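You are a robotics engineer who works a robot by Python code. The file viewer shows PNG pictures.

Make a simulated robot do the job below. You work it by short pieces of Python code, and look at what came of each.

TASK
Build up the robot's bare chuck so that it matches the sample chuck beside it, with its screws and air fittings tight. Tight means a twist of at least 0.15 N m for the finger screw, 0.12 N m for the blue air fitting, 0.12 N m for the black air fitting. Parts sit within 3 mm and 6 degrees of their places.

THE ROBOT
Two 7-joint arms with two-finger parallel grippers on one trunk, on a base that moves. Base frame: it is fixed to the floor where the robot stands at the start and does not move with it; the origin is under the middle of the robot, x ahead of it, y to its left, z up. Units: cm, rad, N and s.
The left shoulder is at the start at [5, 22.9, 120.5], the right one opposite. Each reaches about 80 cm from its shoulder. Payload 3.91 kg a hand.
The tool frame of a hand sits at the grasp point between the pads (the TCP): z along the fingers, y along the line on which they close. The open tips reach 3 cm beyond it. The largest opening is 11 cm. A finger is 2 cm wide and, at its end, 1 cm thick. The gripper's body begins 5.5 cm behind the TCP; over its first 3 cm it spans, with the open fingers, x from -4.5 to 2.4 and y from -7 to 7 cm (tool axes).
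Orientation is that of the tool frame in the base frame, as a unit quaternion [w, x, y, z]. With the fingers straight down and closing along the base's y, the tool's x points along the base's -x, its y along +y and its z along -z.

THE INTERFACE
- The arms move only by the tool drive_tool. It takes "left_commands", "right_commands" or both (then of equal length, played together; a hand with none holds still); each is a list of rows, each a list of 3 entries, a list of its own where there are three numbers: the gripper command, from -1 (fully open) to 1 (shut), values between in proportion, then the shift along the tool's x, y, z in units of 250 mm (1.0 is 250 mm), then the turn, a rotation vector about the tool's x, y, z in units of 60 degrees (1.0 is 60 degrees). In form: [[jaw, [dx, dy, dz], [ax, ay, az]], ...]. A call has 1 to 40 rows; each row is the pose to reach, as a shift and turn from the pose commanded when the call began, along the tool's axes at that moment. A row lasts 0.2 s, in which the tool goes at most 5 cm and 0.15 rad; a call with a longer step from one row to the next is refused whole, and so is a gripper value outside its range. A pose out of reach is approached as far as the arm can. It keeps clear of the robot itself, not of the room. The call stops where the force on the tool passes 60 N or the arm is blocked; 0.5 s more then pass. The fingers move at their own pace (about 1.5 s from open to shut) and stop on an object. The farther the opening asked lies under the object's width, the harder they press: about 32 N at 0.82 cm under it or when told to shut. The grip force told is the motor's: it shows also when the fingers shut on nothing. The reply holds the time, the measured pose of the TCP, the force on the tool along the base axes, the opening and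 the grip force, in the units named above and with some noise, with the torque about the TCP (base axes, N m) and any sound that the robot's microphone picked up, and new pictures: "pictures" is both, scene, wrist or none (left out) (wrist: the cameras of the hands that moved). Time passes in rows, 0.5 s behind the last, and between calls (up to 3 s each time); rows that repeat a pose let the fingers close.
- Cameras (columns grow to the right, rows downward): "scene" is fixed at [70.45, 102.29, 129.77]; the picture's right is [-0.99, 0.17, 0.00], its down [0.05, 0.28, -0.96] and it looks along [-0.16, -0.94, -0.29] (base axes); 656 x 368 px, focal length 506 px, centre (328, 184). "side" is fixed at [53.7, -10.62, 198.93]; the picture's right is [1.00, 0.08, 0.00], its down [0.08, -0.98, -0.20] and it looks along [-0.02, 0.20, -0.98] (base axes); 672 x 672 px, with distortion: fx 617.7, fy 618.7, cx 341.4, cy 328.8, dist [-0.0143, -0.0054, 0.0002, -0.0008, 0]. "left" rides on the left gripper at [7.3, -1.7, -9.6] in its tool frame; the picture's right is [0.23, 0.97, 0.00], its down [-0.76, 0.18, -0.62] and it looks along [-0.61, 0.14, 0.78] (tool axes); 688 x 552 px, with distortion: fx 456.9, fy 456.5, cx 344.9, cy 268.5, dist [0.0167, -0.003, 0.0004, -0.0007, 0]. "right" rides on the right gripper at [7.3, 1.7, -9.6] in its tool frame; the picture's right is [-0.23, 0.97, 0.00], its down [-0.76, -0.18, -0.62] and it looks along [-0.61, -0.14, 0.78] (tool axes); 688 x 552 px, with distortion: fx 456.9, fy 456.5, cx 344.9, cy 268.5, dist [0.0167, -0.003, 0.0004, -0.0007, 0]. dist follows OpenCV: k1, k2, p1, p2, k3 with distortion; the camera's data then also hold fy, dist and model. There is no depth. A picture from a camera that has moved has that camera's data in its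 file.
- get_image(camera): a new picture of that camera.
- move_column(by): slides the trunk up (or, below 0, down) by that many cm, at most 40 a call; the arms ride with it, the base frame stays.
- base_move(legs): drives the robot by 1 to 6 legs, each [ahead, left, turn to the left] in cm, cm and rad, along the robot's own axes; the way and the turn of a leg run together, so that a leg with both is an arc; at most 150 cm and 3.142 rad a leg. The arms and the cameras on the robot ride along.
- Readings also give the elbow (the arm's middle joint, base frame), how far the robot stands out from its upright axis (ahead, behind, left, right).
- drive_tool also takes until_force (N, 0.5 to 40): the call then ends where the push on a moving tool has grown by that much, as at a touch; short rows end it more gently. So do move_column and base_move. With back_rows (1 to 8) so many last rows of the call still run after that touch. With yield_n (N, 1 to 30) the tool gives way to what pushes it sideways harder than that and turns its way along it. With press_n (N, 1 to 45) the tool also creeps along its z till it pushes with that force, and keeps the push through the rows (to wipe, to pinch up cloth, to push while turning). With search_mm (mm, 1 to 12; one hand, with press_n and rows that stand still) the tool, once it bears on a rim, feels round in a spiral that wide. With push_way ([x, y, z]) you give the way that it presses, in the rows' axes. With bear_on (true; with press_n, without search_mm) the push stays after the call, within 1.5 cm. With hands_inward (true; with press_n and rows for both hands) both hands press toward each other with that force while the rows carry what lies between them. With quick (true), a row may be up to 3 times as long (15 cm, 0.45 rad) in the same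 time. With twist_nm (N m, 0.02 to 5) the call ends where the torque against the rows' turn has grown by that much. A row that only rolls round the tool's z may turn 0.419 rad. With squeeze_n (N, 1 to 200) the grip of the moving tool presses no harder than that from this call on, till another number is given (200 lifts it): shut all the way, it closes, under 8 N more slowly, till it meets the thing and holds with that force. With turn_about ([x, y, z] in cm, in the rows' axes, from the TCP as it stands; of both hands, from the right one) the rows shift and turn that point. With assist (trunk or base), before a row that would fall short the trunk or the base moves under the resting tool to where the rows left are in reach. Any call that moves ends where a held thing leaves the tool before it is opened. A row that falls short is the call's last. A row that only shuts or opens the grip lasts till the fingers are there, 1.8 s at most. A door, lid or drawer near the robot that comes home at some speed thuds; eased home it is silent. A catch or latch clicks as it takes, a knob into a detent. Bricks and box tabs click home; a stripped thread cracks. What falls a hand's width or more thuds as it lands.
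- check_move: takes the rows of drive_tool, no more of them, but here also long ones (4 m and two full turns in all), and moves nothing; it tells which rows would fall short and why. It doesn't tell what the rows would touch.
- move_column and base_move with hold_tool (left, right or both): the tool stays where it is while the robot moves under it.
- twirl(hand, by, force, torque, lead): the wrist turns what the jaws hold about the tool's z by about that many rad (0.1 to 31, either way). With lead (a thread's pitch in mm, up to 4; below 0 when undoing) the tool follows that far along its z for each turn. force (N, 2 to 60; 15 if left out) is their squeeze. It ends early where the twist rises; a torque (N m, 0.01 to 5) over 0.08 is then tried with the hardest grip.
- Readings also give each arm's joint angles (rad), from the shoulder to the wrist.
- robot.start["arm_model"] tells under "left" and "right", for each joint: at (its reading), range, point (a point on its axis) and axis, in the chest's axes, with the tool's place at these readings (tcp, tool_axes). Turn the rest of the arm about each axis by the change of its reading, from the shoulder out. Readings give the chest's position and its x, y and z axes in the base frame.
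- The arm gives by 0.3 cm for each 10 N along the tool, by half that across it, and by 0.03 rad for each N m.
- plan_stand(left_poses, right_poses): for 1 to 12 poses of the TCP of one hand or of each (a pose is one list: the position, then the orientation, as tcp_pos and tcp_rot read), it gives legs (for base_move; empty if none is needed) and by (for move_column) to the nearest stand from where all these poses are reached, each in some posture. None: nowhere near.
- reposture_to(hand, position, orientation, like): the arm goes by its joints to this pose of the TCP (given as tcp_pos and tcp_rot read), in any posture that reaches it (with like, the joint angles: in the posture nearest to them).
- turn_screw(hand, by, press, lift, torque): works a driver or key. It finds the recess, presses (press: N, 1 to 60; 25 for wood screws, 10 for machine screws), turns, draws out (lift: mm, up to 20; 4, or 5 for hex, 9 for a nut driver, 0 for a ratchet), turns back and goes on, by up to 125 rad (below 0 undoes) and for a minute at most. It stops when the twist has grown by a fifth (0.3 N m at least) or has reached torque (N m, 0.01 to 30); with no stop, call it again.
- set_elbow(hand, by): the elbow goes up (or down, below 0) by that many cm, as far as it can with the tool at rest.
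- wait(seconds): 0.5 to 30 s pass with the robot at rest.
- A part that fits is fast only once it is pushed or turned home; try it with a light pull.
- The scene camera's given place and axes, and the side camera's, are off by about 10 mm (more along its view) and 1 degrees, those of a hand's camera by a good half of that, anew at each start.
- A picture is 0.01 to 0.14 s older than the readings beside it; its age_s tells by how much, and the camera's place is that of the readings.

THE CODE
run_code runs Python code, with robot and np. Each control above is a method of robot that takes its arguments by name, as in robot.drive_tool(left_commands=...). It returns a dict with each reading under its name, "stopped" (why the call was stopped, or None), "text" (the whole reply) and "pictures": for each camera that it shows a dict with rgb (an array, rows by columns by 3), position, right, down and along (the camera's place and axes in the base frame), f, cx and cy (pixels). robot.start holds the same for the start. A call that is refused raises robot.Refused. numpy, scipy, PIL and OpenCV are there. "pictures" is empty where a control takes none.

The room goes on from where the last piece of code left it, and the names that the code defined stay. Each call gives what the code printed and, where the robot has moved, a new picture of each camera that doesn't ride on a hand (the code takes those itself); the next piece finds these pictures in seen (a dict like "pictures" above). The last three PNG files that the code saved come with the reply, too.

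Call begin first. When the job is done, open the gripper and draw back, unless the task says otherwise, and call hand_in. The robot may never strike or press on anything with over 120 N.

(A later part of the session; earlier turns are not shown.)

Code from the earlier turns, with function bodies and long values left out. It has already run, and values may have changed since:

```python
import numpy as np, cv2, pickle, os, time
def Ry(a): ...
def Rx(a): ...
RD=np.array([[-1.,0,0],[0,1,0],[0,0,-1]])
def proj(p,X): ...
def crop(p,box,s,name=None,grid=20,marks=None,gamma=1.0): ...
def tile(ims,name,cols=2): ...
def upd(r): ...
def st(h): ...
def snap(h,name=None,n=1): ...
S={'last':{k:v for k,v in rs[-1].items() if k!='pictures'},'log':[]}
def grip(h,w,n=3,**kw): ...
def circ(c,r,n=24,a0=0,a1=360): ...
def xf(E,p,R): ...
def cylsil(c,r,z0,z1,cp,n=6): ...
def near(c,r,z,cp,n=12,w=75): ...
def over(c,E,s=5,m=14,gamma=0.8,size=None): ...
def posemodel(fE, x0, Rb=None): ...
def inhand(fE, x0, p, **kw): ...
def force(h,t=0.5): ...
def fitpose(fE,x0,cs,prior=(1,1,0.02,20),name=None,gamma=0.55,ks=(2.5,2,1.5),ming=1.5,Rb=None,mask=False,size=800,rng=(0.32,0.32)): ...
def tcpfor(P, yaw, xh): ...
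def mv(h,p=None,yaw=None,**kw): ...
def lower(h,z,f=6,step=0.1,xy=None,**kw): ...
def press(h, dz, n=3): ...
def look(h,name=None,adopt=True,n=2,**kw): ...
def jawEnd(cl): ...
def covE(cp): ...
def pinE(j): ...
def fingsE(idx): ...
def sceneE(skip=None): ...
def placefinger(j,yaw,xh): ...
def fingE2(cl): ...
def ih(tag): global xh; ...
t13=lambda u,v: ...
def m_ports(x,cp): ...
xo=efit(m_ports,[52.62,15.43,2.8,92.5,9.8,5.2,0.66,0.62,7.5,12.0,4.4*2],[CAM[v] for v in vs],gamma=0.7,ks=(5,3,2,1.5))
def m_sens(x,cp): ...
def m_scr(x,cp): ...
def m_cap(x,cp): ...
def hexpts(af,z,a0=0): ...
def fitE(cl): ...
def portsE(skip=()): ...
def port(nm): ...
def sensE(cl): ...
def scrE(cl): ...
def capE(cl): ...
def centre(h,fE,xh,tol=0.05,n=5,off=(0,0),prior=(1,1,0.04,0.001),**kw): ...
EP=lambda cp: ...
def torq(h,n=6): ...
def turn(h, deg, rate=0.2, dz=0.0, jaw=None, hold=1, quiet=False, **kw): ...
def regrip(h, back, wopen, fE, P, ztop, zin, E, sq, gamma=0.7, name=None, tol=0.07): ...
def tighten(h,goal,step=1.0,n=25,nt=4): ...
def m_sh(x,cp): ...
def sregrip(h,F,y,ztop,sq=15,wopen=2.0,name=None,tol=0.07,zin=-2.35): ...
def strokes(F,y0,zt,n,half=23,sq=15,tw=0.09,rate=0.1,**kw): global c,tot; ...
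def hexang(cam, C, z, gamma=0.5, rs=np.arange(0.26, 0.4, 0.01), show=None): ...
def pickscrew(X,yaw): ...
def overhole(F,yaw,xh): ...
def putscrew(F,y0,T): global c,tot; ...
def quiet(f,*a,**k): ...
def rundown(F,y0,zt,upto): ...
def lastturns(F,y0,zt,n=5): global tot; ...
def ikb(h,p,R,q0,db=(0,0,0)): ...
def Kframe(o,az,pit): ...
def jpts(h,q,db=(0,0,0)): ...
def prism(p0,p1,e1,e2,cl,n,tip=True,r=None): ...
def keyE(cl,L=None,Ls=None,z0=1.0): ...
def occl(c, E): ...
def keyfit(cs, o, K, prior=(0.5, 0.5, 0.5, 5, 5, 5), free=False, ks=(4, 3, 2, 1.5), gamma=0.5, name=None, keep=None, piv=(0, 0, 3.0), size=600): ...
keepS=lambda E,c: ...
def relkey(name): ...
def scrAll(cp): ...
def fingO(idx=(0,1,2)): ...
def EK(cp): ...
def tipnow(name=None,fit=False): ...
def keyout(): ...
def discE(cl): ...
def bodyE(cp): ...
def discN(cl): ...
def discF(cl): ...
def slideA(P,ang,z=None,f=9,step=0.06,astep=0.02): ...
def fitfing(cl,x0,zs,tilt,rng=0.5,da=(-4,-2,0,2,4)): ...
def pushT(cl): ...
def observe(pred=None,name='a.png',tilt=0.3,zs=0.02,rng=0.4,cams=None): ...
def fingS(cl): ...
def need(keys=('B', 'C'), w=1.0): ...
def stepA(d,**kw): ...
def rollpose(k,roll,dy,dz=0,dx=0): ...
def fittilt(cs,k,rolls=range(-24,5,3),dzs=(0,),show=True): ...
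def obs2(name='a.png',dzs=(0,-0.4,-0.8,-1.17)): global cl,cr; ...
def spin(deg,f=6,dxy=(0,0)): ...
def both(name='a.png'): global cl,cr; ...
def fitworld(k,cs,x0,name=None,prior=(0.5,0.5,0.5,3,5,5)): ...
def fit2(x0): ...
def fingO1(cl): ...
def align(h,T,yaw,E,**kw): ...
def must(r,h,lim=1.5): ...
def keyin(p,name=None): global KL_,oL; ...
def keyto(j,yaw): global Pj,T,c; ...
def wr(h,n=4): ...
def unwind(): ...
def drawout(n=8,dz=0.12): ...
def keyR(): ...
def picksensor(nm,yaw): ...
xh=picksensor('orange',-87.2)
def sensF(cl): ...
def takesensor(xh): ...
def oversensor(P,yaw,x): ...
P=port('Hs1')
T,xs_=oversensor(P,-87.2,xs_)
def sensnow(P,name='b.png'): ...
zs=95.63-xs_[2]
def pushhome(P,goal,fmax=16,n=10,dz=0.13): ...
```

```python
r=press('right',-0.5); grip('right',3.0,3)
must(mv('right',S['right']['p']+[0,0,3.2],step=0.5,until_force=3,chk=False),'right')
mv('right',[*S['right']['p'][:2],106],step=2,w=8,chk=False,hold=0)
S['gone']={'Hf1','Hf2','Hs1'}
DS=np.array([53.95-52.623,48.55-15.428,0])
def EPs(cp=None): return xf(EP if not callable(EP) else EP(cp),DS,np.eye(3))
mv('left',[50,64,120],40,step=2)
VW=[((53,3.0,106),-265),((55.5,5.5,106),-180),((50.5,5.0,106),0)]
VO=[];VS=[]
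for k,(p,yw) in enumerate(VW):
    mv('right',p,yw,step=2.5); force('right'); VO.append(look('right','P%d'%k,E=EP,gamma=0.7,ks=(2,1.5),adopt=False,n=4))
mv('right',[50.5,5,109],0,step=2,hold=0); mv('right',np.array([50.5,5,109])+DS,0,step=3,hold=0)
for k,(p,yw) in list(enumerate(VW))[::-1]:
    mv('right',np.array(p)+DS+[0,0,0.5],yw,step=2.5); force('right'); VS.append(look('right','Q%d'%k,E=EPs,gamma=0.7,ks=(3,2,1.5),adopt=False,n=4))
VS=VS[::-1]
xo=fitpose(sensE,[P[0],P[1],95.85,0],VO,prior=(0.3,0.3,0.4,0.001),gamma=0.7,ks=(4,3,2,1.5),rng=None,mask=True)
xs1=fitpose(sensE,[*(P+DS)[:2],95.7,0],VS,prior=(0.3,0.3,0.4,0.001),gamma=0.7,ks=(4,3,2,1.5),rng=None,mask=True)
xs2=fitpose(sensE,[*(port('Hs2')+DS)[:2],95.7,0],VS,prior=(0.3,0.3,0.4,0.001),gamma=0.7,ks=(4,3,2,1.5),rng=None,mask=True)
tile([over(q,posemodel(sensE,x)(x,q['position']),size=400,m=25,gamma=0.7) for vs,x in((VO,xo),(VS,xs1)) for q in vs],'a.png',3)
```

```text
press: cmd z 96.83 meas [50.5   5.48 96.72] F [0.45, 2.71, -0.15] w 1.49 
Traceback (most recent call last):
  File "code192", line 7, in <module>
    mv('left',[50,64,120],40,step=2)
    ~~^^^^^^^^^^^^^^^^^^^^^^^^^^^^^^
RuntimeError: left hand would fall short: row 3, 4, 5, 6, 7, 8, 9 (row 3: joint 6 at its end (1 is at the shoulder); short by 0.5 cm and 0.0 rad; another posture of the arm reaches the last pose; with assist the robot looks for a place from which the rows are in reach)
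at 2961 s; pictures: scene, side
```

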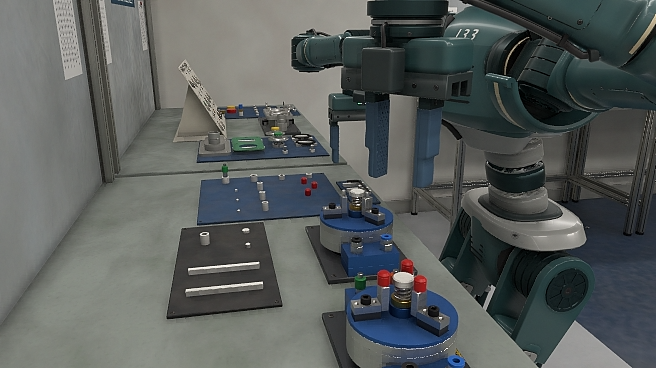

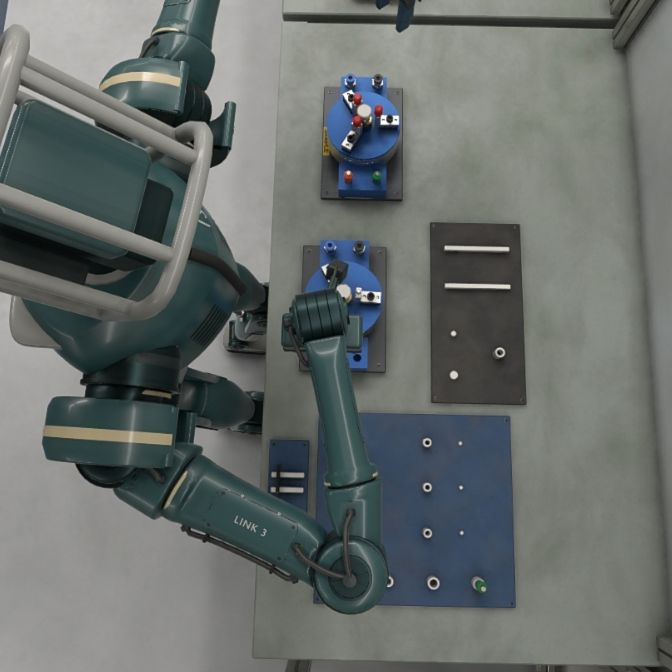

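View /workdir/runs/start0/lib2.py

```text
     1	
     2	def fk(h,q):
     3	    m=robot.start['arm_model'][h]; R=np.eye(3); t=np.zeros(3)
     4	    for i in range(7):
     5	        a=np.array(m['axis'][i]); a=a/np.linalg.norm(a); c=np.array(m['point'][i])
     6	        Ri=Rot.from_rotvec(a*(q[i]-m['at'][i])).as_matrix()
     7	        t=t+R@(c-Ri@c); R=R@Ri
     8	    return R@np.array(m['tcp'])+t, R@np.array(m['tool_axes']).T
     9	def jw(w): return float(np.clip(1-2*w/11.0,-1,1))
    10	def upd(r):
    11	    if 'left_tcp_pos' in r or 'right_tcp_pos' in r:
    12	        S['last'].update({k:v for k,v in r.items() if k!='pictures'})
    13	    return r
    14	def meas(h): return np.array(S['last'][h+'_tcp_pos'],float), q2R(S['last'][h+'_tcp_rot'])
    15	def sync(h): S[h]['p'],S[h]['R']=meas(h)
    16	def mkrows(h,poses,jaws):
    17	    p0,R0=S[h]['p'],S[h]['R']; rows=[]
    18	    for (p,R),j in zip(poses,jaws):
    19	        rows.append([float(j),(R0.T@(np.array(p)-p0)/25.).tolist(),(Rot.from_matrix(R0.T@R).as_rotvec()/np.radians(60)).tolist()])
    20	    return rows
    21	def interp(p0,R0,p,R,step,astep,ease=True):
    22	    rv=Rot.from_matrix(R0.T@R).as_rotvec()
    23	    n=max(1,int(np.ceil(max(np.linalg.norm(p-p0)/step,np.linalg.norm(rv)/astep)-1e-9)))
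    24	    ts=np.arange(1,n+1)/n
    25	    if ease and n>=3:
    26	        w=np.r_[0.35,0.7,np.ones(n-1),0.7,0.35]; ts=np.cumsum(w)/w.sum()
    27	    return [(p0+(p-p0)*t,R0@Rot.from_rotvec(rv*t).as_matrix()) for t in ts]
    28	def drive(h,poses,jaw=None,**kw):
    29	    if jaw is None: jaw=S[h]['j']
    30	    jaws=jaw if hasattr(jaw,'__len__') else [jaw]*len(poses)
    31	    r=None
    32	    for i in range(0,len(poses),40):
    33	        ps=poses[i:i+40]; js=jaws[i:i+40]
    34	        r=upd(robot.drive_tool(**{h+'_commands':mkrows(h,ps,js)},**kw))
    35	        S[h]['j']=js[-1]
    36	        S[h]['p'],S[h]['R']=np.array(ps[-1][0],float),ps[-1][1].copy()
    37	        mp,mR=meas(h)
    38	        off=np.linalg.norm(mp-S[h]['p']); ang=np.linalg.norm(Rot.from_matrix(mR.T@S[h]['R']).as_rotvec())
    39	        S['log'].append((h,S[h]['p'].copy(),S[h]['R'].copy(),mp,mR,r.get(h+'_joint angles'),r.get('chest position'),r['stopped']))
    40	        if r['stopped'] or 'press_n' in kw or 'yield_n' in kw:
    41	            if r['stopped']: print('  STOP:',r['stopped'])
    42	            sync(h); break
    43	        if off>0.8 or ang>0.06:
    44	            sync(h); raise RuntimeError('OFF by %.2f %.3f | %s'%(off,ang,extra(r)))
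    45	    return r
    46	def extra(r):
    47	    return ' / '.join(l for l in r['text'].split('\n') if not l.startswith(('left_','right_','clock','trunk travel','robot x','stands out','chest')))
    48	def check(h,p,R):
    49	    ps=interp(S[h]['p'],S[h]['R'],np.array(p,float),R,3,0.15,False)
    50	    if len(ps)>40: ps=[ps[int(round(i))] for i in np.linspace(0,len(ps)-1,40)]
    51	    return robot.check_move(**{h+'_commands':mkrows(h,ps,[S[h]['j']]*len(ps))})
    52	def go(h,p=None,R=None,w=None,step=3.0,astep=0.13,hold=1,ease=True,**kw):
    53	    p=S[h]['p'].copy() if p is None else np.array(p,float); R=S[h]['R'].copy() if R is None else R
    54	    ps=interp(S[h]['p'],S[h]['R'],p,R,step,astep,ease); ps+= [ps[-1]]*hold
    55	    return drive(h,ps,None if w is None else jw(w),**kw)
    56	def rel(h,d,**kw): return go(h,S[h]['p']+np.array(d,float),**kw)
    57	def st(h):
    58	    L=S['last']; mp,mR=meas(h)
    59	    print(h,'cmd',S[h]['p'].round(2),'meas',mp,'dR',np.degrees(Rot.from_matrix(mR@S[h]['R'].T).as_rotvec()).round(2),'F',L.get(h+'_mean force',L[h+'_ft_force']),'T',L[h+'_wrist_torque'],'w',L[h+'_grip_width'],'g',L[h+'_grip_force'],'q',np.round(L[h+'_joint angles'],2).tolist(),'cz',L['chest position'][2])
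    60	def snap(h,name=None,n=1):
    61	    ps=[robot.get_image(camera=h)['pictures'][h] for i in range(n)]
    62	    p=dict(ps[-1])
    63	    if n>1: p['rgb']=np.mean([x['rgb'] for x in ps],0).round().astype(np.uint8)
    64	    p['cam']=h
    65	    if h in('left','right'):
    66	        p['cmd']=(S[h]['p'].copy(),S[h]['R'].copy()); p['meas']=meas(h); p['q']=S['last'][h+'_joint angles']; p['chest']=S['last']['chest position']; p['w']=S['last'][h+'_grip_width']
    67	    if name:
    68	        IM[name]=p
    69	        os.makedirs('im',exist_ok=True); pickle.dump(p,open('im/%s.pk'%name,'wb'))
    70	    return p
    71	
    72	from scipy.optimize import least_squares
    73	def chestT():
    74	    return np.array(S['last']['chest position'],float), np.array(S['last']['chest axes'],float).T
    75	def ik(h,p,R,q0,wq=0.02):
    76	    c,Rb=chestT(); pl=Rb.T@(np.array(p,float)-c); Rl=Rb.T@R
    77	    rg=np.array(robot.start['arm_model'][h]['range']); q0=np.clip(q0,rg[:,0]+0.03,rg[:,1]-0.03)
    78	    def f(q):
    79	        a,B=fk(h,q); return np.r_[a-pl,20*Rot.from_matrix(B.T@Rl).as_rotvec(),wq*(q-q0)]
    80	    s=least_squares(f,q0,bounds=(rg[:,0]+0.02,rg[:,1]-0.02)); return s.x,np.linalg.norm(s.fun[:6])
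    81	def ortho(p,c,z,half,res=0.02,yaw=0):
    82	    hx,hy=(half,half) if np.isscalar(half) else half
    83	    a=np.arange(-hx,hx+1e-9,res); b=np.arange(-hy,hy+1e-9,res)
    84	    A,B=np.meshgrid(a,b)
    85	    cs,sn=np.cos(np.radians(yaw)),np.sin(np.radians(yaw))
    86	    X=np.c_[(c[0]+A*cs+B*sn).ravel(),(c[1]+A*sn-B*cs).ravel(),np.full(A.size,z)]
    87	    uv=proj(p,X).astype(np.float32)
    88	    return cv2.remap(p['rgb'],uv[:,0].reshape(A.shape),uv[:,1].reshape(A.shape),cv2.INTER_CUBIC)
    89	
```

View /workdir/runs/start0/lib3.py

```text
     1	
     2	def toolprior(p):
     3	    h=p['cam']; R=Rot.from_matrix([p['meas'][1],Rc(p)@CAMX[h][1].T]).mean().as_matrix() if 'Rg' not in p else p['Rg']
     4	    ct=p['position']-R@CAMX[h][0]
     5	    return (p['meas'][0]+ct)/2,R
     6	def camfrom(p,tp,tR,X=None):
     7	    X=X or HE[p['cam']]; q=dict(p); R=tR@X[1]
     8	    q['position']=tp+tR@X[0]; q['right'],q['down'],q['along']=R[:,0],R[:,1],R[:,2]; q['tool']=(np.array(tp),tR)
     9	    return q
    10	def BA(obs,pts0,sp=0.06,sr=0.08,su=0.35,fixHE=False,loss='soft_l1'):
    11	    # obs: list (view,name,uv)
    12	    vs=sorted({o[0] for o in obs}); ns=sorted({o[1] for o in obs}); hs=['left','right']
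    13	    pri={v:toolprior(IM[v]) for v in vs}
    14	    by={v:[(ns.index(o[1]),o[2]) for o in obs if o[0]==v] for v in vs}
    15	    def un(x):
    16	        he={h:(HE[h][0]+x[6*i:6*i+3],Rot.from_rotvec(x[6*i+3:6*i+6]*.05).as_matrix()@HE[h][1]) for i,h in enumerate(hs)}
    17	        cams={v:camfrom(IM[v],pri[v][0]+x[12+6*i:15+6*i],Rot.from_rotvec(x[15+6*i:18+6*i]*.05).as_matrix()@pri[v][1],he[IM[v]['cam']]) for i,v in enumerate(vs)}
    18	        return he,cams,x[12+6*len(vs):].reshape(-1,3)
    19	    def f(x):
    20	        he,cams,P=un(x); r=[]
    21	        for v in vs:
    22	            r.append(((proj(cams[v],P[[i for i,_ in by[v]]])-np.array([u for _,u in by[v]]))/su).ravel())
    23	        d=x[12:12+6*len(vs)].reshape(-1,6)
    24	        r.append((d/np.r_[[sp]*3,[np.radians(sr)/.05]*3]).ravel()); r.append(x[:12]/(1e-4 if fixHE else 2.))
    25	        r.append((P-P0_).ravel()/3.)
    26	        return np.concatenate(r)
    27	    P0_=np.array([pts0[n] for n in ns],float)
    28	    x0=np.r_[np.zeros(12+6*len(vs)),P0_.ravel()]
    29	    s=least_squares(f,x0,loss=loss,f_scale=2.0,max_nfev=25)
    30	    he,cams,P=un(s.x)
    31	    res=[(v,ns[i],proj(cams[v],P[i])[0]-u) for v in vs for i,u in by[v]]
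    32	    cov=np.linalg.inv(s.jac.T@s.jac)
    33	    return he,cams,dict(zip(ns,P)),res,s.x[12:12+6*len(vs)].reshape(-1,6),np.sqrt(np.diag(cov))[:12]
    34	
    35	from scipy import ndimage as ndi, optimize as opt
    36	def inview(p,X,m=8):
    37	    Xc=(np.array(X)-p['position'])@Rc(p)
    38	    if Xc[2]<3 or abs(Xc[0]/Xc[2])>0.9 or abs(Xc[1]/Xc[2])>0.75: return False
    39	    u,v=proj(p,X)[0]
    40	    if not(m<u<p['rgb'].shape[1]-m and m<v<p['rgb'].shape[0]-m): return False
    41	    return not gmask(p)[int(v),int(u)]
    42	_GM={}
    43	def gmask(p):
    44	    h=p['cam']; w=round(p.get('w',11),1); k=(h,w)
    45	    if k in _GM: return _GM[k]
    46	    m=np.zeros(p['rgb'].shape[:2],np.uint8)
    47	    if h in HE:
    48	        q=camfrom(p,np.zeros(3),np.eye(3))
    49	        for s in(-1,1):
    50	            for (za,zb,t0,t1,xw) in[(3.0,1.0,0.8,1.3,1.05),(1.0,-6,1.9,2.2,1.25)]:
    51	                P=[[x,s*(w/2+y),z] for x in(-xw,xw) for z,t in((za,t0),(zb,t1)) for y in(-0.05,t)]
    52	                cv2.fillConvexPoly(m,cv2.convexHull(proj(q,P).astype(np.int32)),1)
    53	        pl={'left':[(0,315),(688,412),(688,552),(0,552)],'right':[(0,462),(688,370),(688,552),(0,552)]}[h]
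    54	        cv2.fillPoly(m,[np.array(pl,np.int32)],1)
    55	        m=cv2.dilate(m,np.ones((9,9),np.uint8))
    56	    _GM[k]=m>0; return _GM[k]
    57	def gray(p):
    58	    return p['rgb'].astype(np.float32)@np.array([.3,.5,.2],np.float32)
    59	def samp(G,uv): return ndi.map_coordinates(G,[uv[...,1],uv[...,0]],order=1,mode='nearest')
    60	def radsym(p,X,r0,r1,search=0.35,G=None):
    61	    G=gray(p) if G is None else G
    62	    res=0.025; H=r1+search+0.15
    63	    a=np.arange(-H,H+1e-9,res); A,B=np.meshgrid(a,a)
    64	    uv=proj(p,np.c_[X[0]+A.ravel(),X[1]+B.ravel(),np.full(A.size,X[2])]).astype(np.float32)
    65	    O=cv2.remap(G,uv[:,0].reshape(A.shape),uv[:,1].reshape(A.shape),cv2.INTER_CUBIC); O=cv2.GaussianBlur(O,(0,0),1.0)
    66	    gy,gx=np.gradient(O); th=np.linspace(0,2*np.pi,48,endpoint=False); rr=np.arange(r0,r1,0.03)
    67	    cs,sn=np.cos(th)[None],np.sin(th)[None]
    68	    mag=np.hypot(gx,gy); nn=np.sqrt(mag+1.0); gx=gx/nn; gy=gy/nn
    69	    def sc(c,full=False):
    70	        uv=np.stack([(c[0]+rr[:,None]*cs+H)/res,(c[1]+rr[:,None]*sn+H)/res],-1)
    71	        X_,Y_=samp(gx,uv),samp(gy,uv); g=X_*cs+Y_*sn
    72	        if full: return (g.mean(1)**2).sum()/((X_**2+Y_**2).mean(1).sum()+1e-9)
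    73	        return -(g.mean(1)**2).sum()
    74	    g=np.arange(-search,search+1e-9,0.05)
    75	    c0=min(((x,y) for x in g for y in g),key=sc)
    76	    s=opt.minimize(sc,c0,method='Nelder-Mead',options=dict(xatol=2e-3,fatol=1e-4,initial_simplex=[c0,np.add(c0,[.03,0]),np.add(c0,[0,.03])]))
    77	    Xn=np.array([X[0]+s.x[0],X[1]+s.x[1],X[2]])
    78	    return Xn,proj(p,Xn)[0],sc(s.x,True)
    79	def cam0(p): return camfrom(p,*toolprior(p))
    80	def frad(n): return (0.42,0.72) if n[0]=='H' else (0.08,0.5)
    81	def detect(c,PT,search=0.35,thr=0.45,maxd=45):
    82	    out=[]; G=gray(c)
    83	    for n,X in PT.items():
    84	        d=X-c['position']
    85	        if not inview(c,X) or np.linalg.norm(d)>maxd or -d[2]/np.linalg.norm(d)<0.4: continue
    86	        Xn,uv,q=radsym(c,X,*frad(n),search=search,G=G)
    87	        if q>thr: out.append((n,uv,q,Xn-X))
    88	    return out
    89	
    90	def locate(p,search=0.3,sp=0.06,sr=0.09,su=0.3,extra_obs=None,verbose=True,thr=0.45,use=None):
    91	    tp,tR=toolprior(p); c=camfrom(p,tp,tR)
    92	    D=detect(c,{n:X for n,X in PT.items() if (use is None or n in use) and n not in S.get('gone',())},search=search,thr=thr)
    93	    Xs=[PT[n] for n,*_ in D]; us=[u for _,u,*_ in D]
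    94	    if not D: 
    95	        if verbose: print('   locate: no marks')
    96	        return c
    97	    def mk(x): return camfrom(p,tp+x[:3],Rot.from_rotvec(x[3:]).as_matrix()@tR)
    98	    def f(x): return np.r_[((proj(mk(x),Xs)-us)/su).ravel(),x[:3]/sp,x[3:]/np.radians(sr)]
    99	    s=least_squares(f,np.zeros(6),loss='cauchy',f_scale=2.5,x_scale=[1,1,1,.05,.05,.05]); c=mk(s.x)
   100	    if verbose: print('   locate',[n for n,*_ in D],'res',np.abs(proj(c,Xs)-us).max(1).round(1).tolist(),'tool',c['tool'][0].round(3),'-cmd',(c['tool'][0]-p['cmd'][0]).round(3),'dR',np.degrees(Rot.from_matrix(c['tool'][1]@p['cmd'][1].T).as_rotvec()).round(2))
   101	    return c
   102	def toolcam(p): return camfrom(p,np.zeros(3),np.eye(3))
   103	def savestate():
   104	    pickle.dump({k:globals()[k] for k in('HE','CAMX','PT','S','G') if k in globals()},open('state.pk','wb'))
   105	def grip(h,w,n=3,**kw):
   106	    return drive(h,[(S[h]['p'],S[h]['R'])]*n,jw(w),**kw)
   107	
   108	def oimg(p,c,z,half,res=0.015,yaw=0,gamma=1.0,tick=1.0,pts=None):
   109	    O=ortho(p,c,z,half,res,yaw)
   110	    if gamma!=1: O=(255*(O/255.)**gamma).astype(np.uint8)
   111	    im=Image.fromarray(O); d=ImageDraw.Draw(im); hx,hy=(half,half) if np.isscalar(half) else half
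   112	    o=c if yaw==0 else (0,0)
   113	    for x in np.arange(np.ceil((o[0]-hx)/tick)*tick,o[0]+hx,tick):
   114	        u=(x-o[0]+hx)/res; d.line([u,0,u,8],fill=(255,255,0)); d.text((u+2,8),'%g'%round(x,2),fill=(255,255,0))
   115	    for y in np.arange(np.ceil((o[1]-hy)/tick)*tick,o[1]+hy,tick):
   116	        v=(o[1]+hy-y)/res; d.line([0,v,8,v],fill=(255,255,0)); d.text((10,v-5),'%g'%round(y,2),fill=(255,255,0))
   117	    if pts is not None:
   118	        L=(np.atleast_2d(pts)[:,:2]-np.array(c[:2]))@Rz(yaw)[:2,:2]
   119	        for a,b in L:
   120	            u=(a+hx)/res; v=(hy-b)/res; d.ellipse([u-1,v-1,u+1,v+1],fill=(255,0,255))
   121	    return im
   122	
```

View /workdir/runs/start0/lib4.py

```text
     1	
     2	def seg(a,b,n=8,m=0.1):
     3	    a=np.array(a,float); b=np.array(b,float); t=np.linspace(m,1-m,n)[:,None]
     4	    d=(b-a)/ (np.linalg.norm(b-a)+1e-9)
     5	    return np.c_[a+(b-a)*t,np.tile(d,(n,1))]
     6	def circ(c,r,n=24,a0=0,a1=360):
     7	    th=np.radians(np.linspace(a0,a1,n,endpoint=(a1-a0<360)))
     8	    return np.c_[c[0]+r*np.cos(th),c[1]+r*np.sin(th),np.full(n,c[2]),-np.sin(th),np.cos(th),np.zeros(n)]
     9	def rect(x0,x1,y0,y1,z,n=8):
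    10	    P=[(x0,y0,z),(x1,y0,z),(x1,y1,z),(x0,y1,z)]
    11	    return np.vstack([seg(P[i],P[(i+1)%4],n) for i in range(4)])
    12	def xf(E,p,R): return np.c_[E[:,:3]@R.T+np.array(p,float),E[:,3:]@R.T]
    13	def camang(c,cp): return np.degrees(np.arctan2(cp[1]-c[1],cp[0]-c[0]))
    14	def cylsil(c,r,z0,z1,cp,n=6):
    15	    a=np.radians(camang(c,cp)); D=np.hypot(cp[0]-c[0],cp[1]-c[1]); b=np.arccos(min(1,r/D))
    16	    return np.vstack([seg((c[0]+r*np.cos(a+s*b),c[1]+r*np.sin(a+s*b),z0),(c[0]+r*np.cos(a+s*b),c[1]+r*np.sin(a+s*b),z1),n) for s in(-1,1)])
    17	def near(c,r,z,cp,n=12,w=75): a=camang(c,cp); return circ((c[0],c[1],z),r,n,a-w,a+w)
    18	def far(c,r,z,cp,n=12,w=75): a=camang(c,cp)+180; return circ((c[0],c[1],z),r,n,a-w,a+w)
    19	def imf(c,gamma):
    20	    k='_f%g'%gamma
    21	    if k not in c: c[k]=cv2.GaussianBlur((255*(c['rgb']/255.)**gamma).astype(np.float32),(0,0),0.6)
    22	    return c[k]
    23	def edges(c,E,k,gamma=0.8,ming=3.0,mask=True):
    24	    uv=proj(c,E[:,:3]); t=proj(c,E[:,:3]+0.02*E[:,3:])-uv; t/=np.linalg.norm(t,axis=1,keepdims=True)+1e-12
    25	    nr=np.c_[t[:,1],-t[:,0]]; s=np.arange(-k-1,k+1.01,0.25); F=imf(c,gamma)
    26	    prof=0
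    27	    for o in(-1,0,1):
    28	        P=uv[:,None,:]+nr[:,None,:]*s[None,:,None]+t[:,None,:]*o
    29	        prof=prof+cv2.remap(F,P[...,0].astype(np.float32),P[...,1].astype(np.float32),cv2.INTER_CUBIC,borderMode=cv2.BORDER_REPLICATE)/3
    30	    g=np.linalg.norm(prof[:,4:]-prof[:,:-4],axis=2)/np.sqrt(3); sg=s[2:-2]
    31	    pk=(g[:,1:-1]>=g[:,2:])&(g[:,1:-1]>=g[:,:-2]); sc=np.where(pk,g[:,1:-1]*np.exp(-0.5*(sg[1:-1]/(k*0.9))**2),0)
    32	    i=sc.argmax(1)+1; n=np.arange(len(E)); a,b,d=g[n,i-1],g[n,i],g[n,i+1]
    33	    off=sg[i]+0.25*0.5*(a-d)/np.minimum(a-2*b+d,-1e-6)
    34	    H,W=F.shape[:2]; ok=(sc.max(1)>0)&(b>ming)&(uv[:,0]>3)&(uv[:,0]<W-4)&(uv[:,1]>3)&(uv[:,1]<H-4)
    35	    ok&=((E[:,:3]-c['position'])@np.array(c['along']))>2
    36	    if mask and c.get('cam') in HE:
    37	        ok&=~gmask(c)[np.clip(uv[:,1],0,H-1).astype(int),np.clip(uv[:,0],0,W-1).astype(int)]
    38	    return uv+nr*off[:,None],nr,ok
    39	def efit(model,x0,cs,ks=(5,3,2,1.5),prior=None,gamma=0.8,ming=3.0,mask=True,show=True):
    40	    x=np.array(x0,float); x0=x.copy(); pr=np.full(len(x),10.) if prior is None else np.array(prior,float)
    41	    for k in ks:
    42	        D=[edges(c,model(x,c['position']),k,gamma,ming,mask) for c in cs]
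    43	        def f(x):
    44	            r=[(((proj(c,model(x,c['position'])[:,:3])-q)*nr).sum(1))[ok] for c,(q,nr,ok) in zip(cs,D)]
    45	            return np.concatenate(r+[(x-x0)/pr*0.5])
    46	        s=least_squares(f,x,loss='cauchy',f_scale=max(0.4,k/4)); x=s.x
    47	    r=s.fun[:-len(x)]
    48	    if show: print('   fit',x.round(3).tolist(),'n',len(r),'med',np.median(np.abs(r)).round(2),'in',np.mean(np.abs(r)<0.7).round(2))
    49	    return x
    50	def over(c,E,s=5,m=14,gamma=0.8,size=None):
    51	    uv=proj(c,E[:,:3]); lo=uv.min(0)-m; hi=uv.max(0)+m
    52	    if size: s=size/max(hi-lo)
    53	    return crop(c,(lo[0],lo[1],hi[0],hi[1]),s,marks=uv,gamma=gamma)
    54	
    55	def yawof(h):
    56	    R=S[h]['R']; a=np.degrees(np.arctan2(-R[0,1],R[1,1])); y=S[h].get('yaw',a)
    57	    return a+360*round((y-a)/360)
    58	def mv(h,p=None,yaw=None,w=None,step=3.0,astep=0.13,hold=2,chk=True,tilt=None,**kw):
    59	    p0=S[h]['p'].copy(); y0=yawof(h); p=p0 if p is None else np.array(p,float); yaw=y0 if yaw is None else yaw
    60	    T0=Rot.from_matrix(S[h]['R']@down(y0).T).as_rotvec(); T1=np.zeros(3) if tilt is None else np.radians(tilt)
    61	    n=max(1,int(np.ceil(max(np.linalg.norm(p-p0)/step,(abs(np.radians(yaw-y0))+np.linalg.norm(T1-T0))/astep))))
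    62	    ts=np.arange(1,n+1)/n
    63	    if n>=3: w_=np.r_[0.35,0.7,np.ones(n-1),0.7,0.35]; ts=np.cumsum(w_)/w_.sum()
    64	    ps=[(p0+(p-p0)*t,Rot.from_rotvec(T0+(T1-T0)*t).as_matrix()@down(y0+(yaw-y0)*t)) for t in ts]
    65	    if chk and (np.linalg.norm(p-p0)>3 or abs(yaw-y0)>10):
    66	        q=ps if len(ps)<=20 else [ps[int(round(i))] for i in np.linspace(0,len(ps)-1,20)]
    67	        if abs(yaw-y0)<175:
    68	            c=robot.check_move(**{h+'_commands':mkrows(h,q,[S[h]['j']]*len(q))})['text']
    69	            if 'every row' not in c: raise RuntimeError(c)
    70	    ps+=[ps[-1]]*hold
    71	    j=None if w is None else jw(w); r=None
    72	    m=40 if abs(yaw-y0)<170 else 18
    73	    for i in range(0,len(ps),m):
    74	        r=drive(h,ps[i:i+m],j,**kw); S[h]['yaw']=y0+(yaw-y0)*ts[min(i+m,len(ts))-1]
    75	        if r['stopped']: break
    76	    return r
    77	def locate(p,search=0.3,sp=0.07,sr=0.10,su=0.3,E=None,verbose=True,thr=0.5,gamma=1.0,ks=(3,2,1.5),se=0.8):
    78	    tp,tR=toolprior(p); c=camfrom(p,tp,tR)
    79	    D=detect(c,{n:X for n,X in PT.items() if n not in S.get('gone',())},search=search,thr=thr)
    80	    Xs=np.array([PT[n] for n,*_ in D]).reshape(-1,3); us=np.array([u for _,u,*_ in D]).reshape(-1,2)
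    81	    def mk(x): return camfrom(p,tp+x[:3],Rot.from_rotvec(x[3:]).as_matrix()@tR)
    82	    x=np.zeros(6); ed=None
    83	    def f(x):
    84	        c=mk(x); r=[x[:3]/sp,x[3:]/np.radians(sr)]
    85	        if len(Xs): r.append(((proj(c,Xs)-us)/su).ravel())
    86	        if ed is not None: r.append((((proj(c,EE[:,:3])-ed[0])*ed[1]).sum(1))[ed[2]]/se)
    87	        return np.concatenate(r)
    88	    def rho(z):
    89	        o=np.empty((3,len(z))); t=1+z; o[0]=np.log(t); o[1]=1/t; o[2]=-1/t**2
    90	        o[0,:6]=z[:6]; o[1,:6]=1; o[2,:6]=0; return o
    91	    x=least_squares(f,x,loss=rho,f_scale=2.0,x_scale=[1,1,1,.05,.05,.05]).x; info=''
    92	    if E is not None:
    93	        EE=E(mk(x)['position']) if callable(E) else E
    94	        imf(p,gamma)
    95	        for k in ks:
    96	            ed=edges(mk(x),EE,k,gamma); x=least_squares(f,x,loss=rho,f_scale=1.0,x_scale=[1,1,1,.05,.05,.05]).x
    97	        re=(((proj(mk(x),EE[:,:3])-ed[0])*ed[1]).sum(1))[ed[2]]; info='edges %d med %.2f'%(len(re),np.median(np.abs(re)) if len(re) else 0)
    98	    c=mk(x); c['nmarks']=len(D)
    99	    if verbose: print('   loc',[n for n,*_ in D],np.abs(proj(c,Xs)-us).max(1).round(1).tolist() if len(D) else '',info,'tool',c['tool'][0].round(3),'-cmd',(c['tool'][0]-p['cmd'][0]).round(3),'dR',np.degrees(Rot.from_matrix(c['tool'][1]@p['cmd'][1].T).as_rotvec()).round(2))
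   100	    return c
   101	def look(h,name=None,adopt=True,n=2,**kw):
   102	    p=snap(h,name,n); c=locate(p,**kw)
   103	    if name: CAM[name]=c
   104	    if adopt: S[h]['p'],S[h]['R']=c['tool'][0].copy(),c['tool'][1].copy()
   105	    return c
   106	
   107	def toolprior(p):
   108	    h=p['cam']; R=Rot.from_matrix([p['meas'][1],Rc(p)@CAMX[h][1].T]).mean().as_matrix()
   109	    t=(p['meas'][0]+p['position']-R@CAMX[h][0])/2
   110	    if np.linalg.norm(t-p['cmd'][0])<0.3 and Rot.from_matrix(R.T@p['cmd'][1]).magnitude()<0.008:
   111	        t=0.55*t+0.45*p['cmd'][0]; R=Rot.from_matrix([R,p['cmd'][1]]).mean([0.6,0.4]).as_matrix()
   112	    return t,R
   113	
```

View /workdir/runs/start0/lib5.py

```text
     1	
     2	def jawE(cl,foot=True):
     3	    cl=np.round(cl,0)
     4	    E=[boxvis(-1.6,1.6,-.9,.9,-1.4,0,cl),circ((0,0,0),0.39,12)]
     5	    if foot: E.append(boxvis(-2.35,1.75,-1.1,1.1,-2.45,-1.4,cl,top=False,vert=False))
     6	    return np.vstack(E)
     7	def posemodel(fE,x0,Rb=None):
     8	    # x: x,y,z,yaw (, roll, pitch); visibility frozen at x0
     9	    Rb=np.eye(3) if Rb is None else Rb
    10	    def RR(x): return Rb@Rz(x[3])@(Rx(x[4])@Ry(x[5]) if len(x)>4 else np.eye(3))
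    11	    cache={}
    12	    def m(x,cp):
    13	        k=tuple(np.round(cp,1))
    14	        if k not in cache:
    15	            E=fE(RR(x0).T@(cp-Rb@np.array(x0[:3]))); cache[k]=E[E[:,2]<200]
    16	        return xf(cache[k],Rb@np.array(x[:3]),RR(x))
    17	    return m
    18	def fitpose(fE,x0,cs,prior=(1,1,0.02,20),name=None,gamma=0.55,ks=(4,3,2,1.5),ming=1.5,Rb=None,mask=False,size=800):
    19	    m=posemodel(fE,x0,Rb); x=efit(m,x0,cs,prior=prior,gamma=gamma,ks=ks,ming=ming,mask=mask)
    20	    if name: tile([over(c,m(x,c['position']),size=size,m=30,gamma=gamma) for c in cs],name,min(2,len(cs)))
    21	    return x
    22	def inhand(fE,x0,p,**kw):
    23	    # pose in the 'hand-upright' frame: the tool frame turned by RD, so z is up and x is away from the camera
    24	    return fitpose(fE,x0,[toolcam(p)],Rb=RD,**kw)
    25	def force(h,t=0.5):
    26	    r=upd(robot.wait(seconds=t)); return np.array(r[h+'_mean force'])
    27	
    28	def efit(model,x0,cs,ks=(5,3,2,1.5),prior=None,gamma=0.8,ming=3.0,mask=True,show=True,xs=None):
    29	    x0=np.array(x0,float); x=x0.copy() if xs is None else np.array(xs,float); pr=np.full(len(x),10.) if prior is None else np.array(prior,float); n=len(x)
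    30	    def rho(z):
    31	        o=np.empty((3,len(z))); t=1+z; o[0]=np.log(t); o[1]=1/t; o[2]=-1/t**2
    32	        o[0,-n:]=z[-n:]; o[1,-n:]=1; o[2,-n:]=0; return o
    33	    for k in ks:
    34	        D=[edges(c,model(x,c['position']),k,gamma,ming,mask) for c in cs]
    35	        def f(x):
    36	            r=[(((proj(c,model(x,c['position'])[:,:3])-q)*nr).sum(1))[ok] for c,(q,nr,ok) in zip(cs,D)]
    37	            return np.concatenate(r+[(x-x0)/pr])
    38	        s=least_squares(f,x,loss=rho,f_scale=max(0.5,k/4)); x=s.x
    39	    r=s.fun[:-n]
    40	    if show: print('   fit',x.round(3).tolist(),'n',len(r),'med',np.median(np.abs(r)).round(2),'in',np.mean(np.abs(r)<0.7).round(2))
    41	    return x
    42	def grads(c,gamma):
    43	    k='_g%g'%gamma
    44	    if k not in c:
    45	        F=cv2.GaussianBlur(imf(c,gamma),(0,0),0.6); c[k]=(cv2.Sobel(F,cv2.CV_32F,1,0)/8,cv2.Sobel(F,cv2.CV_32F,0,1)/8)
    46	    return c[k]
    47	def escore(c,E,gamma,sat=4.):
    48	    gx,gy=grads(c,gamma); uv=proj(c,E[:,:3]); t=proj(c,E[:,:3]+0.02*E[:,3:])-uv; t/=np.linalg.norm(t,axis=1,keepdims=True)+1e-12
    49	    u=uv[None,:,0].astype(np.float32); v=uv[None,:,1].astype(np.float32)
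    50	    X=cv2.remap(gx,u,v,cv2.INTER_LINEAR)[0]; Y=cv2.remap(gy,u,v,cv2.INTER_LINEAR)[0]
    51	    g=np.linalg.norm(X*t[:,1:2]-Y*t[:,0:1],axis=1); gt=np.linalg.norm(X*t[:,0:1]+Y*t[:,1:2],axis=1)
    52	    g=np.maximum(g-gt,0); return (g/(g+sat)).sum()
    53	def coarse(m,x0,cs,rng,gamma,d=0.04):
    54	    best=None
    55	    gx=np.arange(-rng[0],rng[0]+1e-9,d) if rng[0] else [0]; gy=np.arange(-rng[1],rng[1]+1e-9,d) if rng[1] else [0]
    56	    for a in gx:
    57	        for b in gy:
    58	            x=np.array(x0,float); x[0]+=a; x[1]+=b
    59	            s=sum(escore(c,m(x,c['position']),gamma) for c in cs)
    60	            if best is None or s>best[0]: best=(s,x)
    61	    return best[1]
    62	def fitpose(fE,x0,cs,prior=(1,1,0.02,20),name=None,gamma=0.55,ks=(2.5,2,1.5),ming=1.5,Rb=None,mask=False,size=800,rng=(0.32,0.32)):
    63	    m=posemodel(fE,x0,Rb); xs=coarse(m,x0,cs,rng,gamma) if rng else None
    64	    x=efit(m,x0,cs,prior=prior,gamma=gamma,ks=ks,ming=ming,mask=mask,xs=xs)
    65	    if name: tile([over(c,m(x,c['position']),size=size,m=30,gamma=gamma) for c in cs],name,min(2,len(cs)))
    66	    return x
    67	
    68	def jawE(cl,foot=False):
    69	    cl=np.round(cl,0); cl[1]=0 if abs(cl[1])<4 else cl[1]
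    70	    E=[boxvis(-1.6,1.6,-.9,.9,-1.4,0,cl,n=8),circ((0,0,0),0.45,14)]
    71	    return np.vstack(E)
    72	def hrel(h,d):  # move along the hand-upright axes
    73	    return S[h]['p']+S[h]['R']@RD@np.array(d,float)
    74	
    75	def m_chuck(x,cp=None):
    76	    cx,cy,z,a,r0,r1,w,R=x
    77	    return np.vstack([xf(rect(r0,r1,-w/2,w/2,0),(cx,cy,z),Rz(a+120*i)) for i in range(3)]+[circ((cx,cy,z),R,48)])
    78	def chuckE(skip=()):
    79	    E=m_chuck(G['chuck']); keep=np.ones(len(E),bool)
    80	    for i in skip: keep[32*i:32*i+32]=False
    81	    return E[keep]
    82	def cpos(i,r,z=0):
    83	    cx,cy,_,a=G['chuck'][:4]; t=np.radians(a+120*i); return np.array([cx+r*np.cos(t),cy+r*np.sin(t),z])
    84	def tcpfor(P,yaw,xh):  # TCP that puts the in-hand point xh at P
    85	    return np.array(P,float)-Rz(yaw)@np.array(xh[:3])
    86	def servo(h,tgt,yaw,E=None,n=3,tol=0.025,name='srv',**kw):
    87	    for i in range(n):
    88	        c=look(h,name,E=E,**kw); e=np.array(tgt)-c['tool'][0]; ea=np.degrees(Rot.from_matrix(c['tool'][1]@down(yaw).T).magnitude())
    89	        if np.abs(e[:2]).max()<tol and abs(e[2])<0.1 and ea<0.25: break
    90	        if i<n-1: mv(h,tgt,yaw,step=0.3)
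    91	    print('   servo err',e.round(3),round(ea,2)); return c
    92	
    93	def lower(h,z,f=6,step=0.1,xy=None,**kw):
    94	    p=S[h]['p'].copy(); p0=p.copy(); R=S[h]['R'].copy()
    95	    if xy is not None: p[:2]=xy[:2]
    96	    p[2]=z; n=max(1,int(np.ceil(abs(p0[2]-z)/step))); m=min(n,2)
    97	    ps=[(np.r_[p0[:2]+(p[:2]-p0[:2])*min(1,(i+1)/m),p0[2]+(z-p0[2])*(i+1)/n],R) for i in range(n)]
    98	    r=drive(h,ps+[ps[-1]],None,until_force=f,**kw); e=extra(r)
    99	    if e and not r['stopped']: print('  ',e)
   100	    elif 'sound' in r['text'] or 'heard' in r['text']: print('  ',e)
   101	    F=force(h); mp=meas(h)[0]; print('   lower: meas',mp,'F',F,'T',S['last'][h+'_wrist_torque'],'w',S['last'][h+'_grip_width'])
   102	    return r
   103	
   104	def release(h,w,up=104,first=1.5):
   105	    grip(h,w,3); p=S[h]['p']
   106	    mv(h,[p[0],p[1],p[2]+first],step=0.5,hold=0,chk=False); mv(h,[p[0],p[1],max(up,p[2]+first+0.5)],step=2,hold=0,chk=False)
   107	def approach(h,fE,X,yaw,ztcp,w,hover=2.0,safe=104,name='a.png',prior=(1,1,0.06,20),off=(0,0),turn=True,**kw):
   108	    # X: world pose (x,y,z,yaw) of the part; off: where the part is to sit in the hand-upright frame
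   109	    T=tcpfor([X[0],X[1],0],yaw,[off[0],off[1],0]); T[2]=ztcp+hover
   110	    if S[h]['p'][2]<safe-0.5: mv(h,[*S[h]['p'][:2],safe],hold=0)
   111	    mv(h,[T[0],T[1],safe],yaw,w=w,hold=0); mv(h,T,yaw,step=1.5); force(h)
   112	    p=snap(h,'ap',2); xh=inhand(fE,[off[0],off[1],X[2]-T[2],X[3]-yaw],p,prior=prior,name=name,**kw)
   113	    return xh
   114	def closein(h,fE,xh,ztcp,ayaw=None,off=(0,0),name='b.png',prior=(1,1,0.06,20),**kw):
   115	    yaw=yawof(h); dy=0 if ayaw is None else xh[3]-ayaw
   116	    P=hrel(h,[xh[0],xh[1],0]); dz=ztcp-S[h]['p'][2]; T=tcpfor(P,yaw+dy,[off[0],off[1],0])
   117	    mv(h,[T[0],T[1],S[h]['p'][2]-0.25],yaw+dy,step=0.3,hold=0,chk=False)
   118	    r=mv(h,[T[0],T[1],ztcp],step=0.4,until_force=5,chk=False); force(h)
   119	    p=snap(h,'ci',2); x=inhand(fE,[off[0],off[1],xh[2]-dz,xh[3]-dy],p,prior=prior,name=name,**kw); st(h)
   120	    return x
   121	def lift(h,z=104,first=1.5,step=0.4):
   122	    p=S[h]['p'].copy(); r=mv(h,p+[0,0,first],step=step,hold=0,chk=False,until_force=15)
   123	    if r['stopped']: return r
   124	    return mv(h,[p[0],p[1],z],step=2,chk=False)
   125	
   126	def hover(h,T,yaw,E,safe=104,n=2,**kw):
   127	    mv(h,[T[0],T[1],safe],yaw,hold=0); mv(h,T,yaw,step=1.5); force(h)
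   128	    for i in range(n):
   129	        c=look(h,'srv',E=E,**kw); e=np.array(T)-c['tool'][0]; ea=np.degrees(Rot.from_matrix(c['tool'][1]@down(yaw).T).magnitude())
   130	        if (np.abs(e[:2]).max()<0.1 and ea<0.2) or i==n-1: break
   131	        mv(h,np.array(T)+[0,0,0.2 if abs(e[2])<0.1 and np.linalg.norm(e)<0.15 else 0],yaw,step=0.3,chk=False); force(h)
   132	    return c
   133	
   134	def blend(h,g=0.3):
   135	    mp,mR=meas(h); S[h]['p']=S[h]['p']+g*(mp-S[h]['p'])
   136	    S[h]['R']=Rot.from_rotvec(g*Rot.from_matrix(mR@S[h]['R'].T).as_rotvec()).as_matrix()@S[h]['R']
   137	if '_mv0' not in globals(): _mv0=mv
   138	def mv(h,p=None,yaw=None,**kw):
   139	    d=0 if p is None else np.linalg.norm(np.array(p)-S[h]['p'])
   140	    r=_mv0(h,p,yaw,**kw)
   141	    if d>4 and not r['stopped']: blend(h)
   142	    return r
   143	def lower(h,z,f=6,step=0.1,xy=None,**kw):
   144	    p=S[h]['p'].copy(); p0=p.copy(); R=S[h]['R'].copy()
   145	    if xy is not None: p[:2]=xy[:2]
   146	    p[2]=z; n=max(1,int(np.ceil(abs(p0[2]-z)/step))); m=min(n,2)
   147	    ps=[(np.r_[p0[:2]+(p[:2]-p0[:2])*min(1,(i+1)/m),p0[2]+(z-p0[2])*(i+1)/n],R) for i in range(n)]
   148	    r=drive(h,ps+[ps[-1]],None,until_force=f,**kw); e=extra(r)
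   149	    if r['stopped']: S[h]['R']=R; S[h]['p'][:2]=p[:2]
   150	    e=' / '.join(x for x in e.split(' / ') if 'joints allow' not in x and not x.startswith('stopped'))
   151	    if e: print('  ',e)
   152	    F0=r[h+'_ft_force']; F=force(h); mp=meas(h)[0]; print('   lower: meas',mp,'F',F0,F,'T',S['last'][h+'_wrist_torque'],'w',S['last'][h+'_grip_width'])
   153	    return r
   154	
   155	def coverE(cl=None):
   156	    return m_cover([0,0,0,0,*G['cover'][4:]])
   157	def m_cover(x,cp=None):
   158	    cx,cy,z,a,r0,r1,w,R,hz,ro,ri=x
   159	    return np.vstack([xf(rect(r0,r1,-w/2,w/2,0),(cx,cy,z),Rz(a+120*i)) for i in range(3)]+[circ((cx,cy,z),R,36),circ((cx,cy,z+hz),ro,20),circ((cx,cy,z+hz),ri,16)])
   160	
   161	def coverE2(cl,g):
   162	    r0,r1,w,R,t=g; E=[]
   163	    for i in range(3):
   164	        Rr=Rz(120*i); c=Rr.T@np.round(cl,0); e=[rect(r0,r1,-w/2,w/2,0)]
   165	        for (A,B,v) in(((r0,-w/2),(r0,w/2),c[0]>3+2.5),((r1,-w/2),(r1,w/2),c[0]<6.3-2.5),((r0,-w/2),(r1,-w/2),c[1]>-1+2.5),((r0,w/2),(r1,w/2),c[1]<1-2.5)):
   166	            if v: e.append(seg((*A,-t),(*B,-t),8,0.2))
   167	        E.append(xf(np.vstack(e),(0,0,0),Rr))
   168	    E.append(circ((0,0,0),R,60))
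   169	    return np.vstack(E)
   170	
   171	def jawsE(idx=(0,1,2)): return np.vstack([xf(np.vstack([circ((0,0,0),0.45,14),rect(-1.6,1.6,-.9,.9,0)]),G['jaws'][i][:3],Rz(G['jaws'][i][3])) for i in idx])
   172	def covE(cp): x=G['cov2']; return far(x[:2],6.8,x[2],cp,40,110)
   173	def bushE(cl): return np.vstack([circ((0,0,0),1.4,32),near((0,0),1.4,-0.74,cl,12,60),near((0,0),0.73,0.02,cl,8,60)])
   174	def pushE(cl): return np.vstack([circ((0,0,0),1.31,32),near((0,0),1.29,-0.75,cl,12,60)])
   175	def sprE(cl): return np.vstack([far((0,0),1.02,-0.1,cl,16),cylsil((0,0),1.02,-1.6,-0.2,cl,8),near((0,0),1.02,-1.75,cl,16),near((0,0),0.78,-0.1,cl,10,60)])
   176	
   177	def press(h,dz,n=3):
   178	    # plain rows down by dz, hold, report; the arm gives 0.3 cm per 10 N
   179	    p=S[h]['p'].copy(); R=S[h]['R']; k=max(2,int(abs(dz)/0.07))
   180	    r=drive(h,[(p+[0,0,-dz*(i+1)/k],R) for i in range(k)]+[(p+[0,0,-dz],R)]*n)
   181	    e=' / '.join(x for x in extra(r).split(' / ') if 'joints allow' not in x)
   182	    print('   press: cmd z %.2f meas'%S[h]['p'][2],meas(h)[0],'F',r.get(h+'_mean force'),'w',r[h+'_grip_width'],e); return r
   183	
   184	def sprE(cl): return np.vstack([far((0,0),1.05,-0.13,cl,16),cylsil((0,0),1.06,-1.6,-0.2,cl,8),near((0,0),1.04,-1.72,cl,16),near((0,0),0.86,-0.1,cl,10,60)])
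   185	def asmE(cp): return np.vstack([jawsE(),covE(cp)])
   186	
   187	def look(h,name=None,adopt=True,n=2,**kw):
   188	    p=snap(h,name,n); c=locate(p,**kw)
   189	    if name: CAM[name]=c
   190	    if adopt:
   191	        tp,tR=c['tool']; d=Rot.from_matrix(tR@S[h]['R'].T).as_rotvec()
   192	        Rn=Rot.from_rotvec(d*[0.4,0.4,0.6]).as_matrix()@S[h]['R']
   193	        S[h]['p']=tp+(tR-Rn)@np.array([0,0,4.0]); S[h]['R']=Rn
   194	    return c
   195	
   196	def align(h,T,yaw,E,tol=0.04,n=6,pt=4.0,**kw):
   197	    kw=dict(dict(gamma=0.7,ks=(2,1.5)),**kw); T=np.array(T,float)
   198	    for i in range(n):
   199	        c=look(h,'srv',E=E,verbose=False,**kw); tp,tR=c['tool']
   200	        e=T+[0,0,-pt]-(tp+tR@[0,0,pt]); ea=np.degrees(Rot.from_matrix(tR@down(yaw).T).as_rotvec())
   201	        print('   align',e.round(3),ea.round(2),c['nmarks'])
   202	        if (np.hypot(*e[:2])<tol and abs(ea[2])<0.4 and abs(e[2])<0.15) or i==n-1: break
   203	        g=1.0 if i==0 else 0.8
   204	        if np.hypot(*e[:2])<0.2: S[h]['p'][:2]+=(1-g)*e[:2]
   205	        R=down(yaw); drive(h,[(T+[0,0,0.16],R),(T+[0,0,0.08],R),(T,R),(T,R)]); force(h)
   206	    return c,e
   207	
   208	def fingE(cl):
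   209	    return np.vstack([seg((1.64,-.91,0),(1.64,.91,0),10),seg((-1.5,-.91,0),(1.64,-.91,0),8),seg((-1.5,.91,0),(1.64,.91,0),8),circ((0,0,0),0.405,18),circ((1.125,0,0),0.255,12),circ((-1.125,0,0),0.255,12)])
   210	
   211	def fingE(cl):
   212	    return np.vstack([seg((1.64,-.91,0),(1.64,.91,0),14),seg((-1.5,-.91,0),(1.64,-.91,0),8),seg((-1.5,.91,0),(1.64,.91,0),8),circ((0,0,0),0.43,18),circ((1.125,0,0),0.285,12),circ((-1.125,0,0),0.285,12)])
   213	def jawEnd(cl): return np.vstack([seg((1.6,-.9,0),(1.6,.9,0),14),seg((0.6,-.9,0),(1.6,-.9,0),6),seg((0.6,.9,0),(1.6,.9,0),6),seg((1.6,-.9,-0.9),(1.6,.9,-0.9),6,0.2)])
   214	
   215	def covE(cp): x=G['cov2']; return np.vstack([far(x[:2],6.8,x[2],cp,40,125),near(x[:2],6.8,x[2],cp,10,30)])
   216	def pinE(j): J=G['jaws'][j]; return xf(np.vstack([circ((s*1.125,0,0.6),0.15,8) for s in(1,-1)]+[circ((s*1.125,0,0.47),0.25,12) for s in(1,-1)]),J[:3],Rz(J[3]))
   217	
   218	def align(h,T,yaw,E,tol=0.05,n=3,pt=4.0,**kw):
   219	    kw=dict(dict(gamma=0.7,ks=(2,1.5)),**kw); T=np.array(T,float)
   220	    for i in range(n):
   221	        p0=S[h]['p'].copy(); c=look(h,'srv',E=E,verbose=False,**kw); tp,tR=c['tool']
   222	        e=T+[0,0,-pt]-(tp+tR@[0,0,pt]); ea=np.degrees(Rot.from_matrix(tR@down(yaw).T).as_rotvec())
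   223	        print('   align',e.round(3),ea.round(2),c['nmarks'])
   224	        d=S[h]['p']-p0
   225	        if np.linalg.norm(d)<0.25: S[h]['p']=p0+(0.65 if i==0 else 0.45)*d
   226	        if (np.hypot(*e[:2])<tol and abs(ea[2])<0.4 and abs(e[2])<0.15) or i==n-1: break
   227	        R=down(yaw); drive(h,[(T+[0,0,0.16],R),(T+[0,0,0.08],R),(T,R),(T,R)]); force(h)
   228	    return c,e
   229	
   230	def fingsE(idx): return np.vstack([xf(fingE(None),G['fingA'][i][:3],Rz(G['fingA'][i][3])) for i in idx]) if idx else np.zeros((0,6))
   231	def sceneE(skip=None):
   232	    f=[i for i in G['fingA'] if i!=skip]; jj=[i for i in range(3) if i not in G['fingA'] and i!=skip]
   233	    return lambda cp: np.vstack([fingsE(f),covE(cp)]+([jawsE(jj)] if jj else []))
   234	def placefinger(j,yaw,xh):
   235	    p=snap('right','h',3); xh=inhand(fingE,[xh[0],0,-2.3,180],p,prior=(1,1,0.015,0.5),rng=(0.12,0.12),gamma=0.8)
   236	    J=G['jaws'][j]; T=tcpfor([J[0],J[1],0],yaw,[xh[0],xh[1],0]); zs=96.14+0.92-xh[2]; T[2]=zs+0.6+1.5; EF=sceneE(j)
   237	    mv('right',[T[0],T[1],106],yaw,hold=0); mv('right',T,yaw,step=1); force('right')
   238	    c,e=align('right',T,yaw,EF,tol=0.12,pt=3.2); over(c,pinE(j),size=500,m=25).save('b.png')
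   239	    T[2]=zs+0.6+0.25; mv('right',T,yaw,step=0.3,until_force=3); force('right')
   240	    c,e=align('right',T,yaw,EF,tol=0.06,pt=3.2)
   241	    r=lower('right',zs-0.15,f=6,step=0.07,xy=T[:2]); print('expected',zs)
   242	    c=look('right','srv',E=EF,adopt=False,gamma=0.7,ks=(2,1.5)); crop(c,(260,80,480,370),3,'a.png',gamma=0.7)
   243	    return c,T,zs
   244	
```

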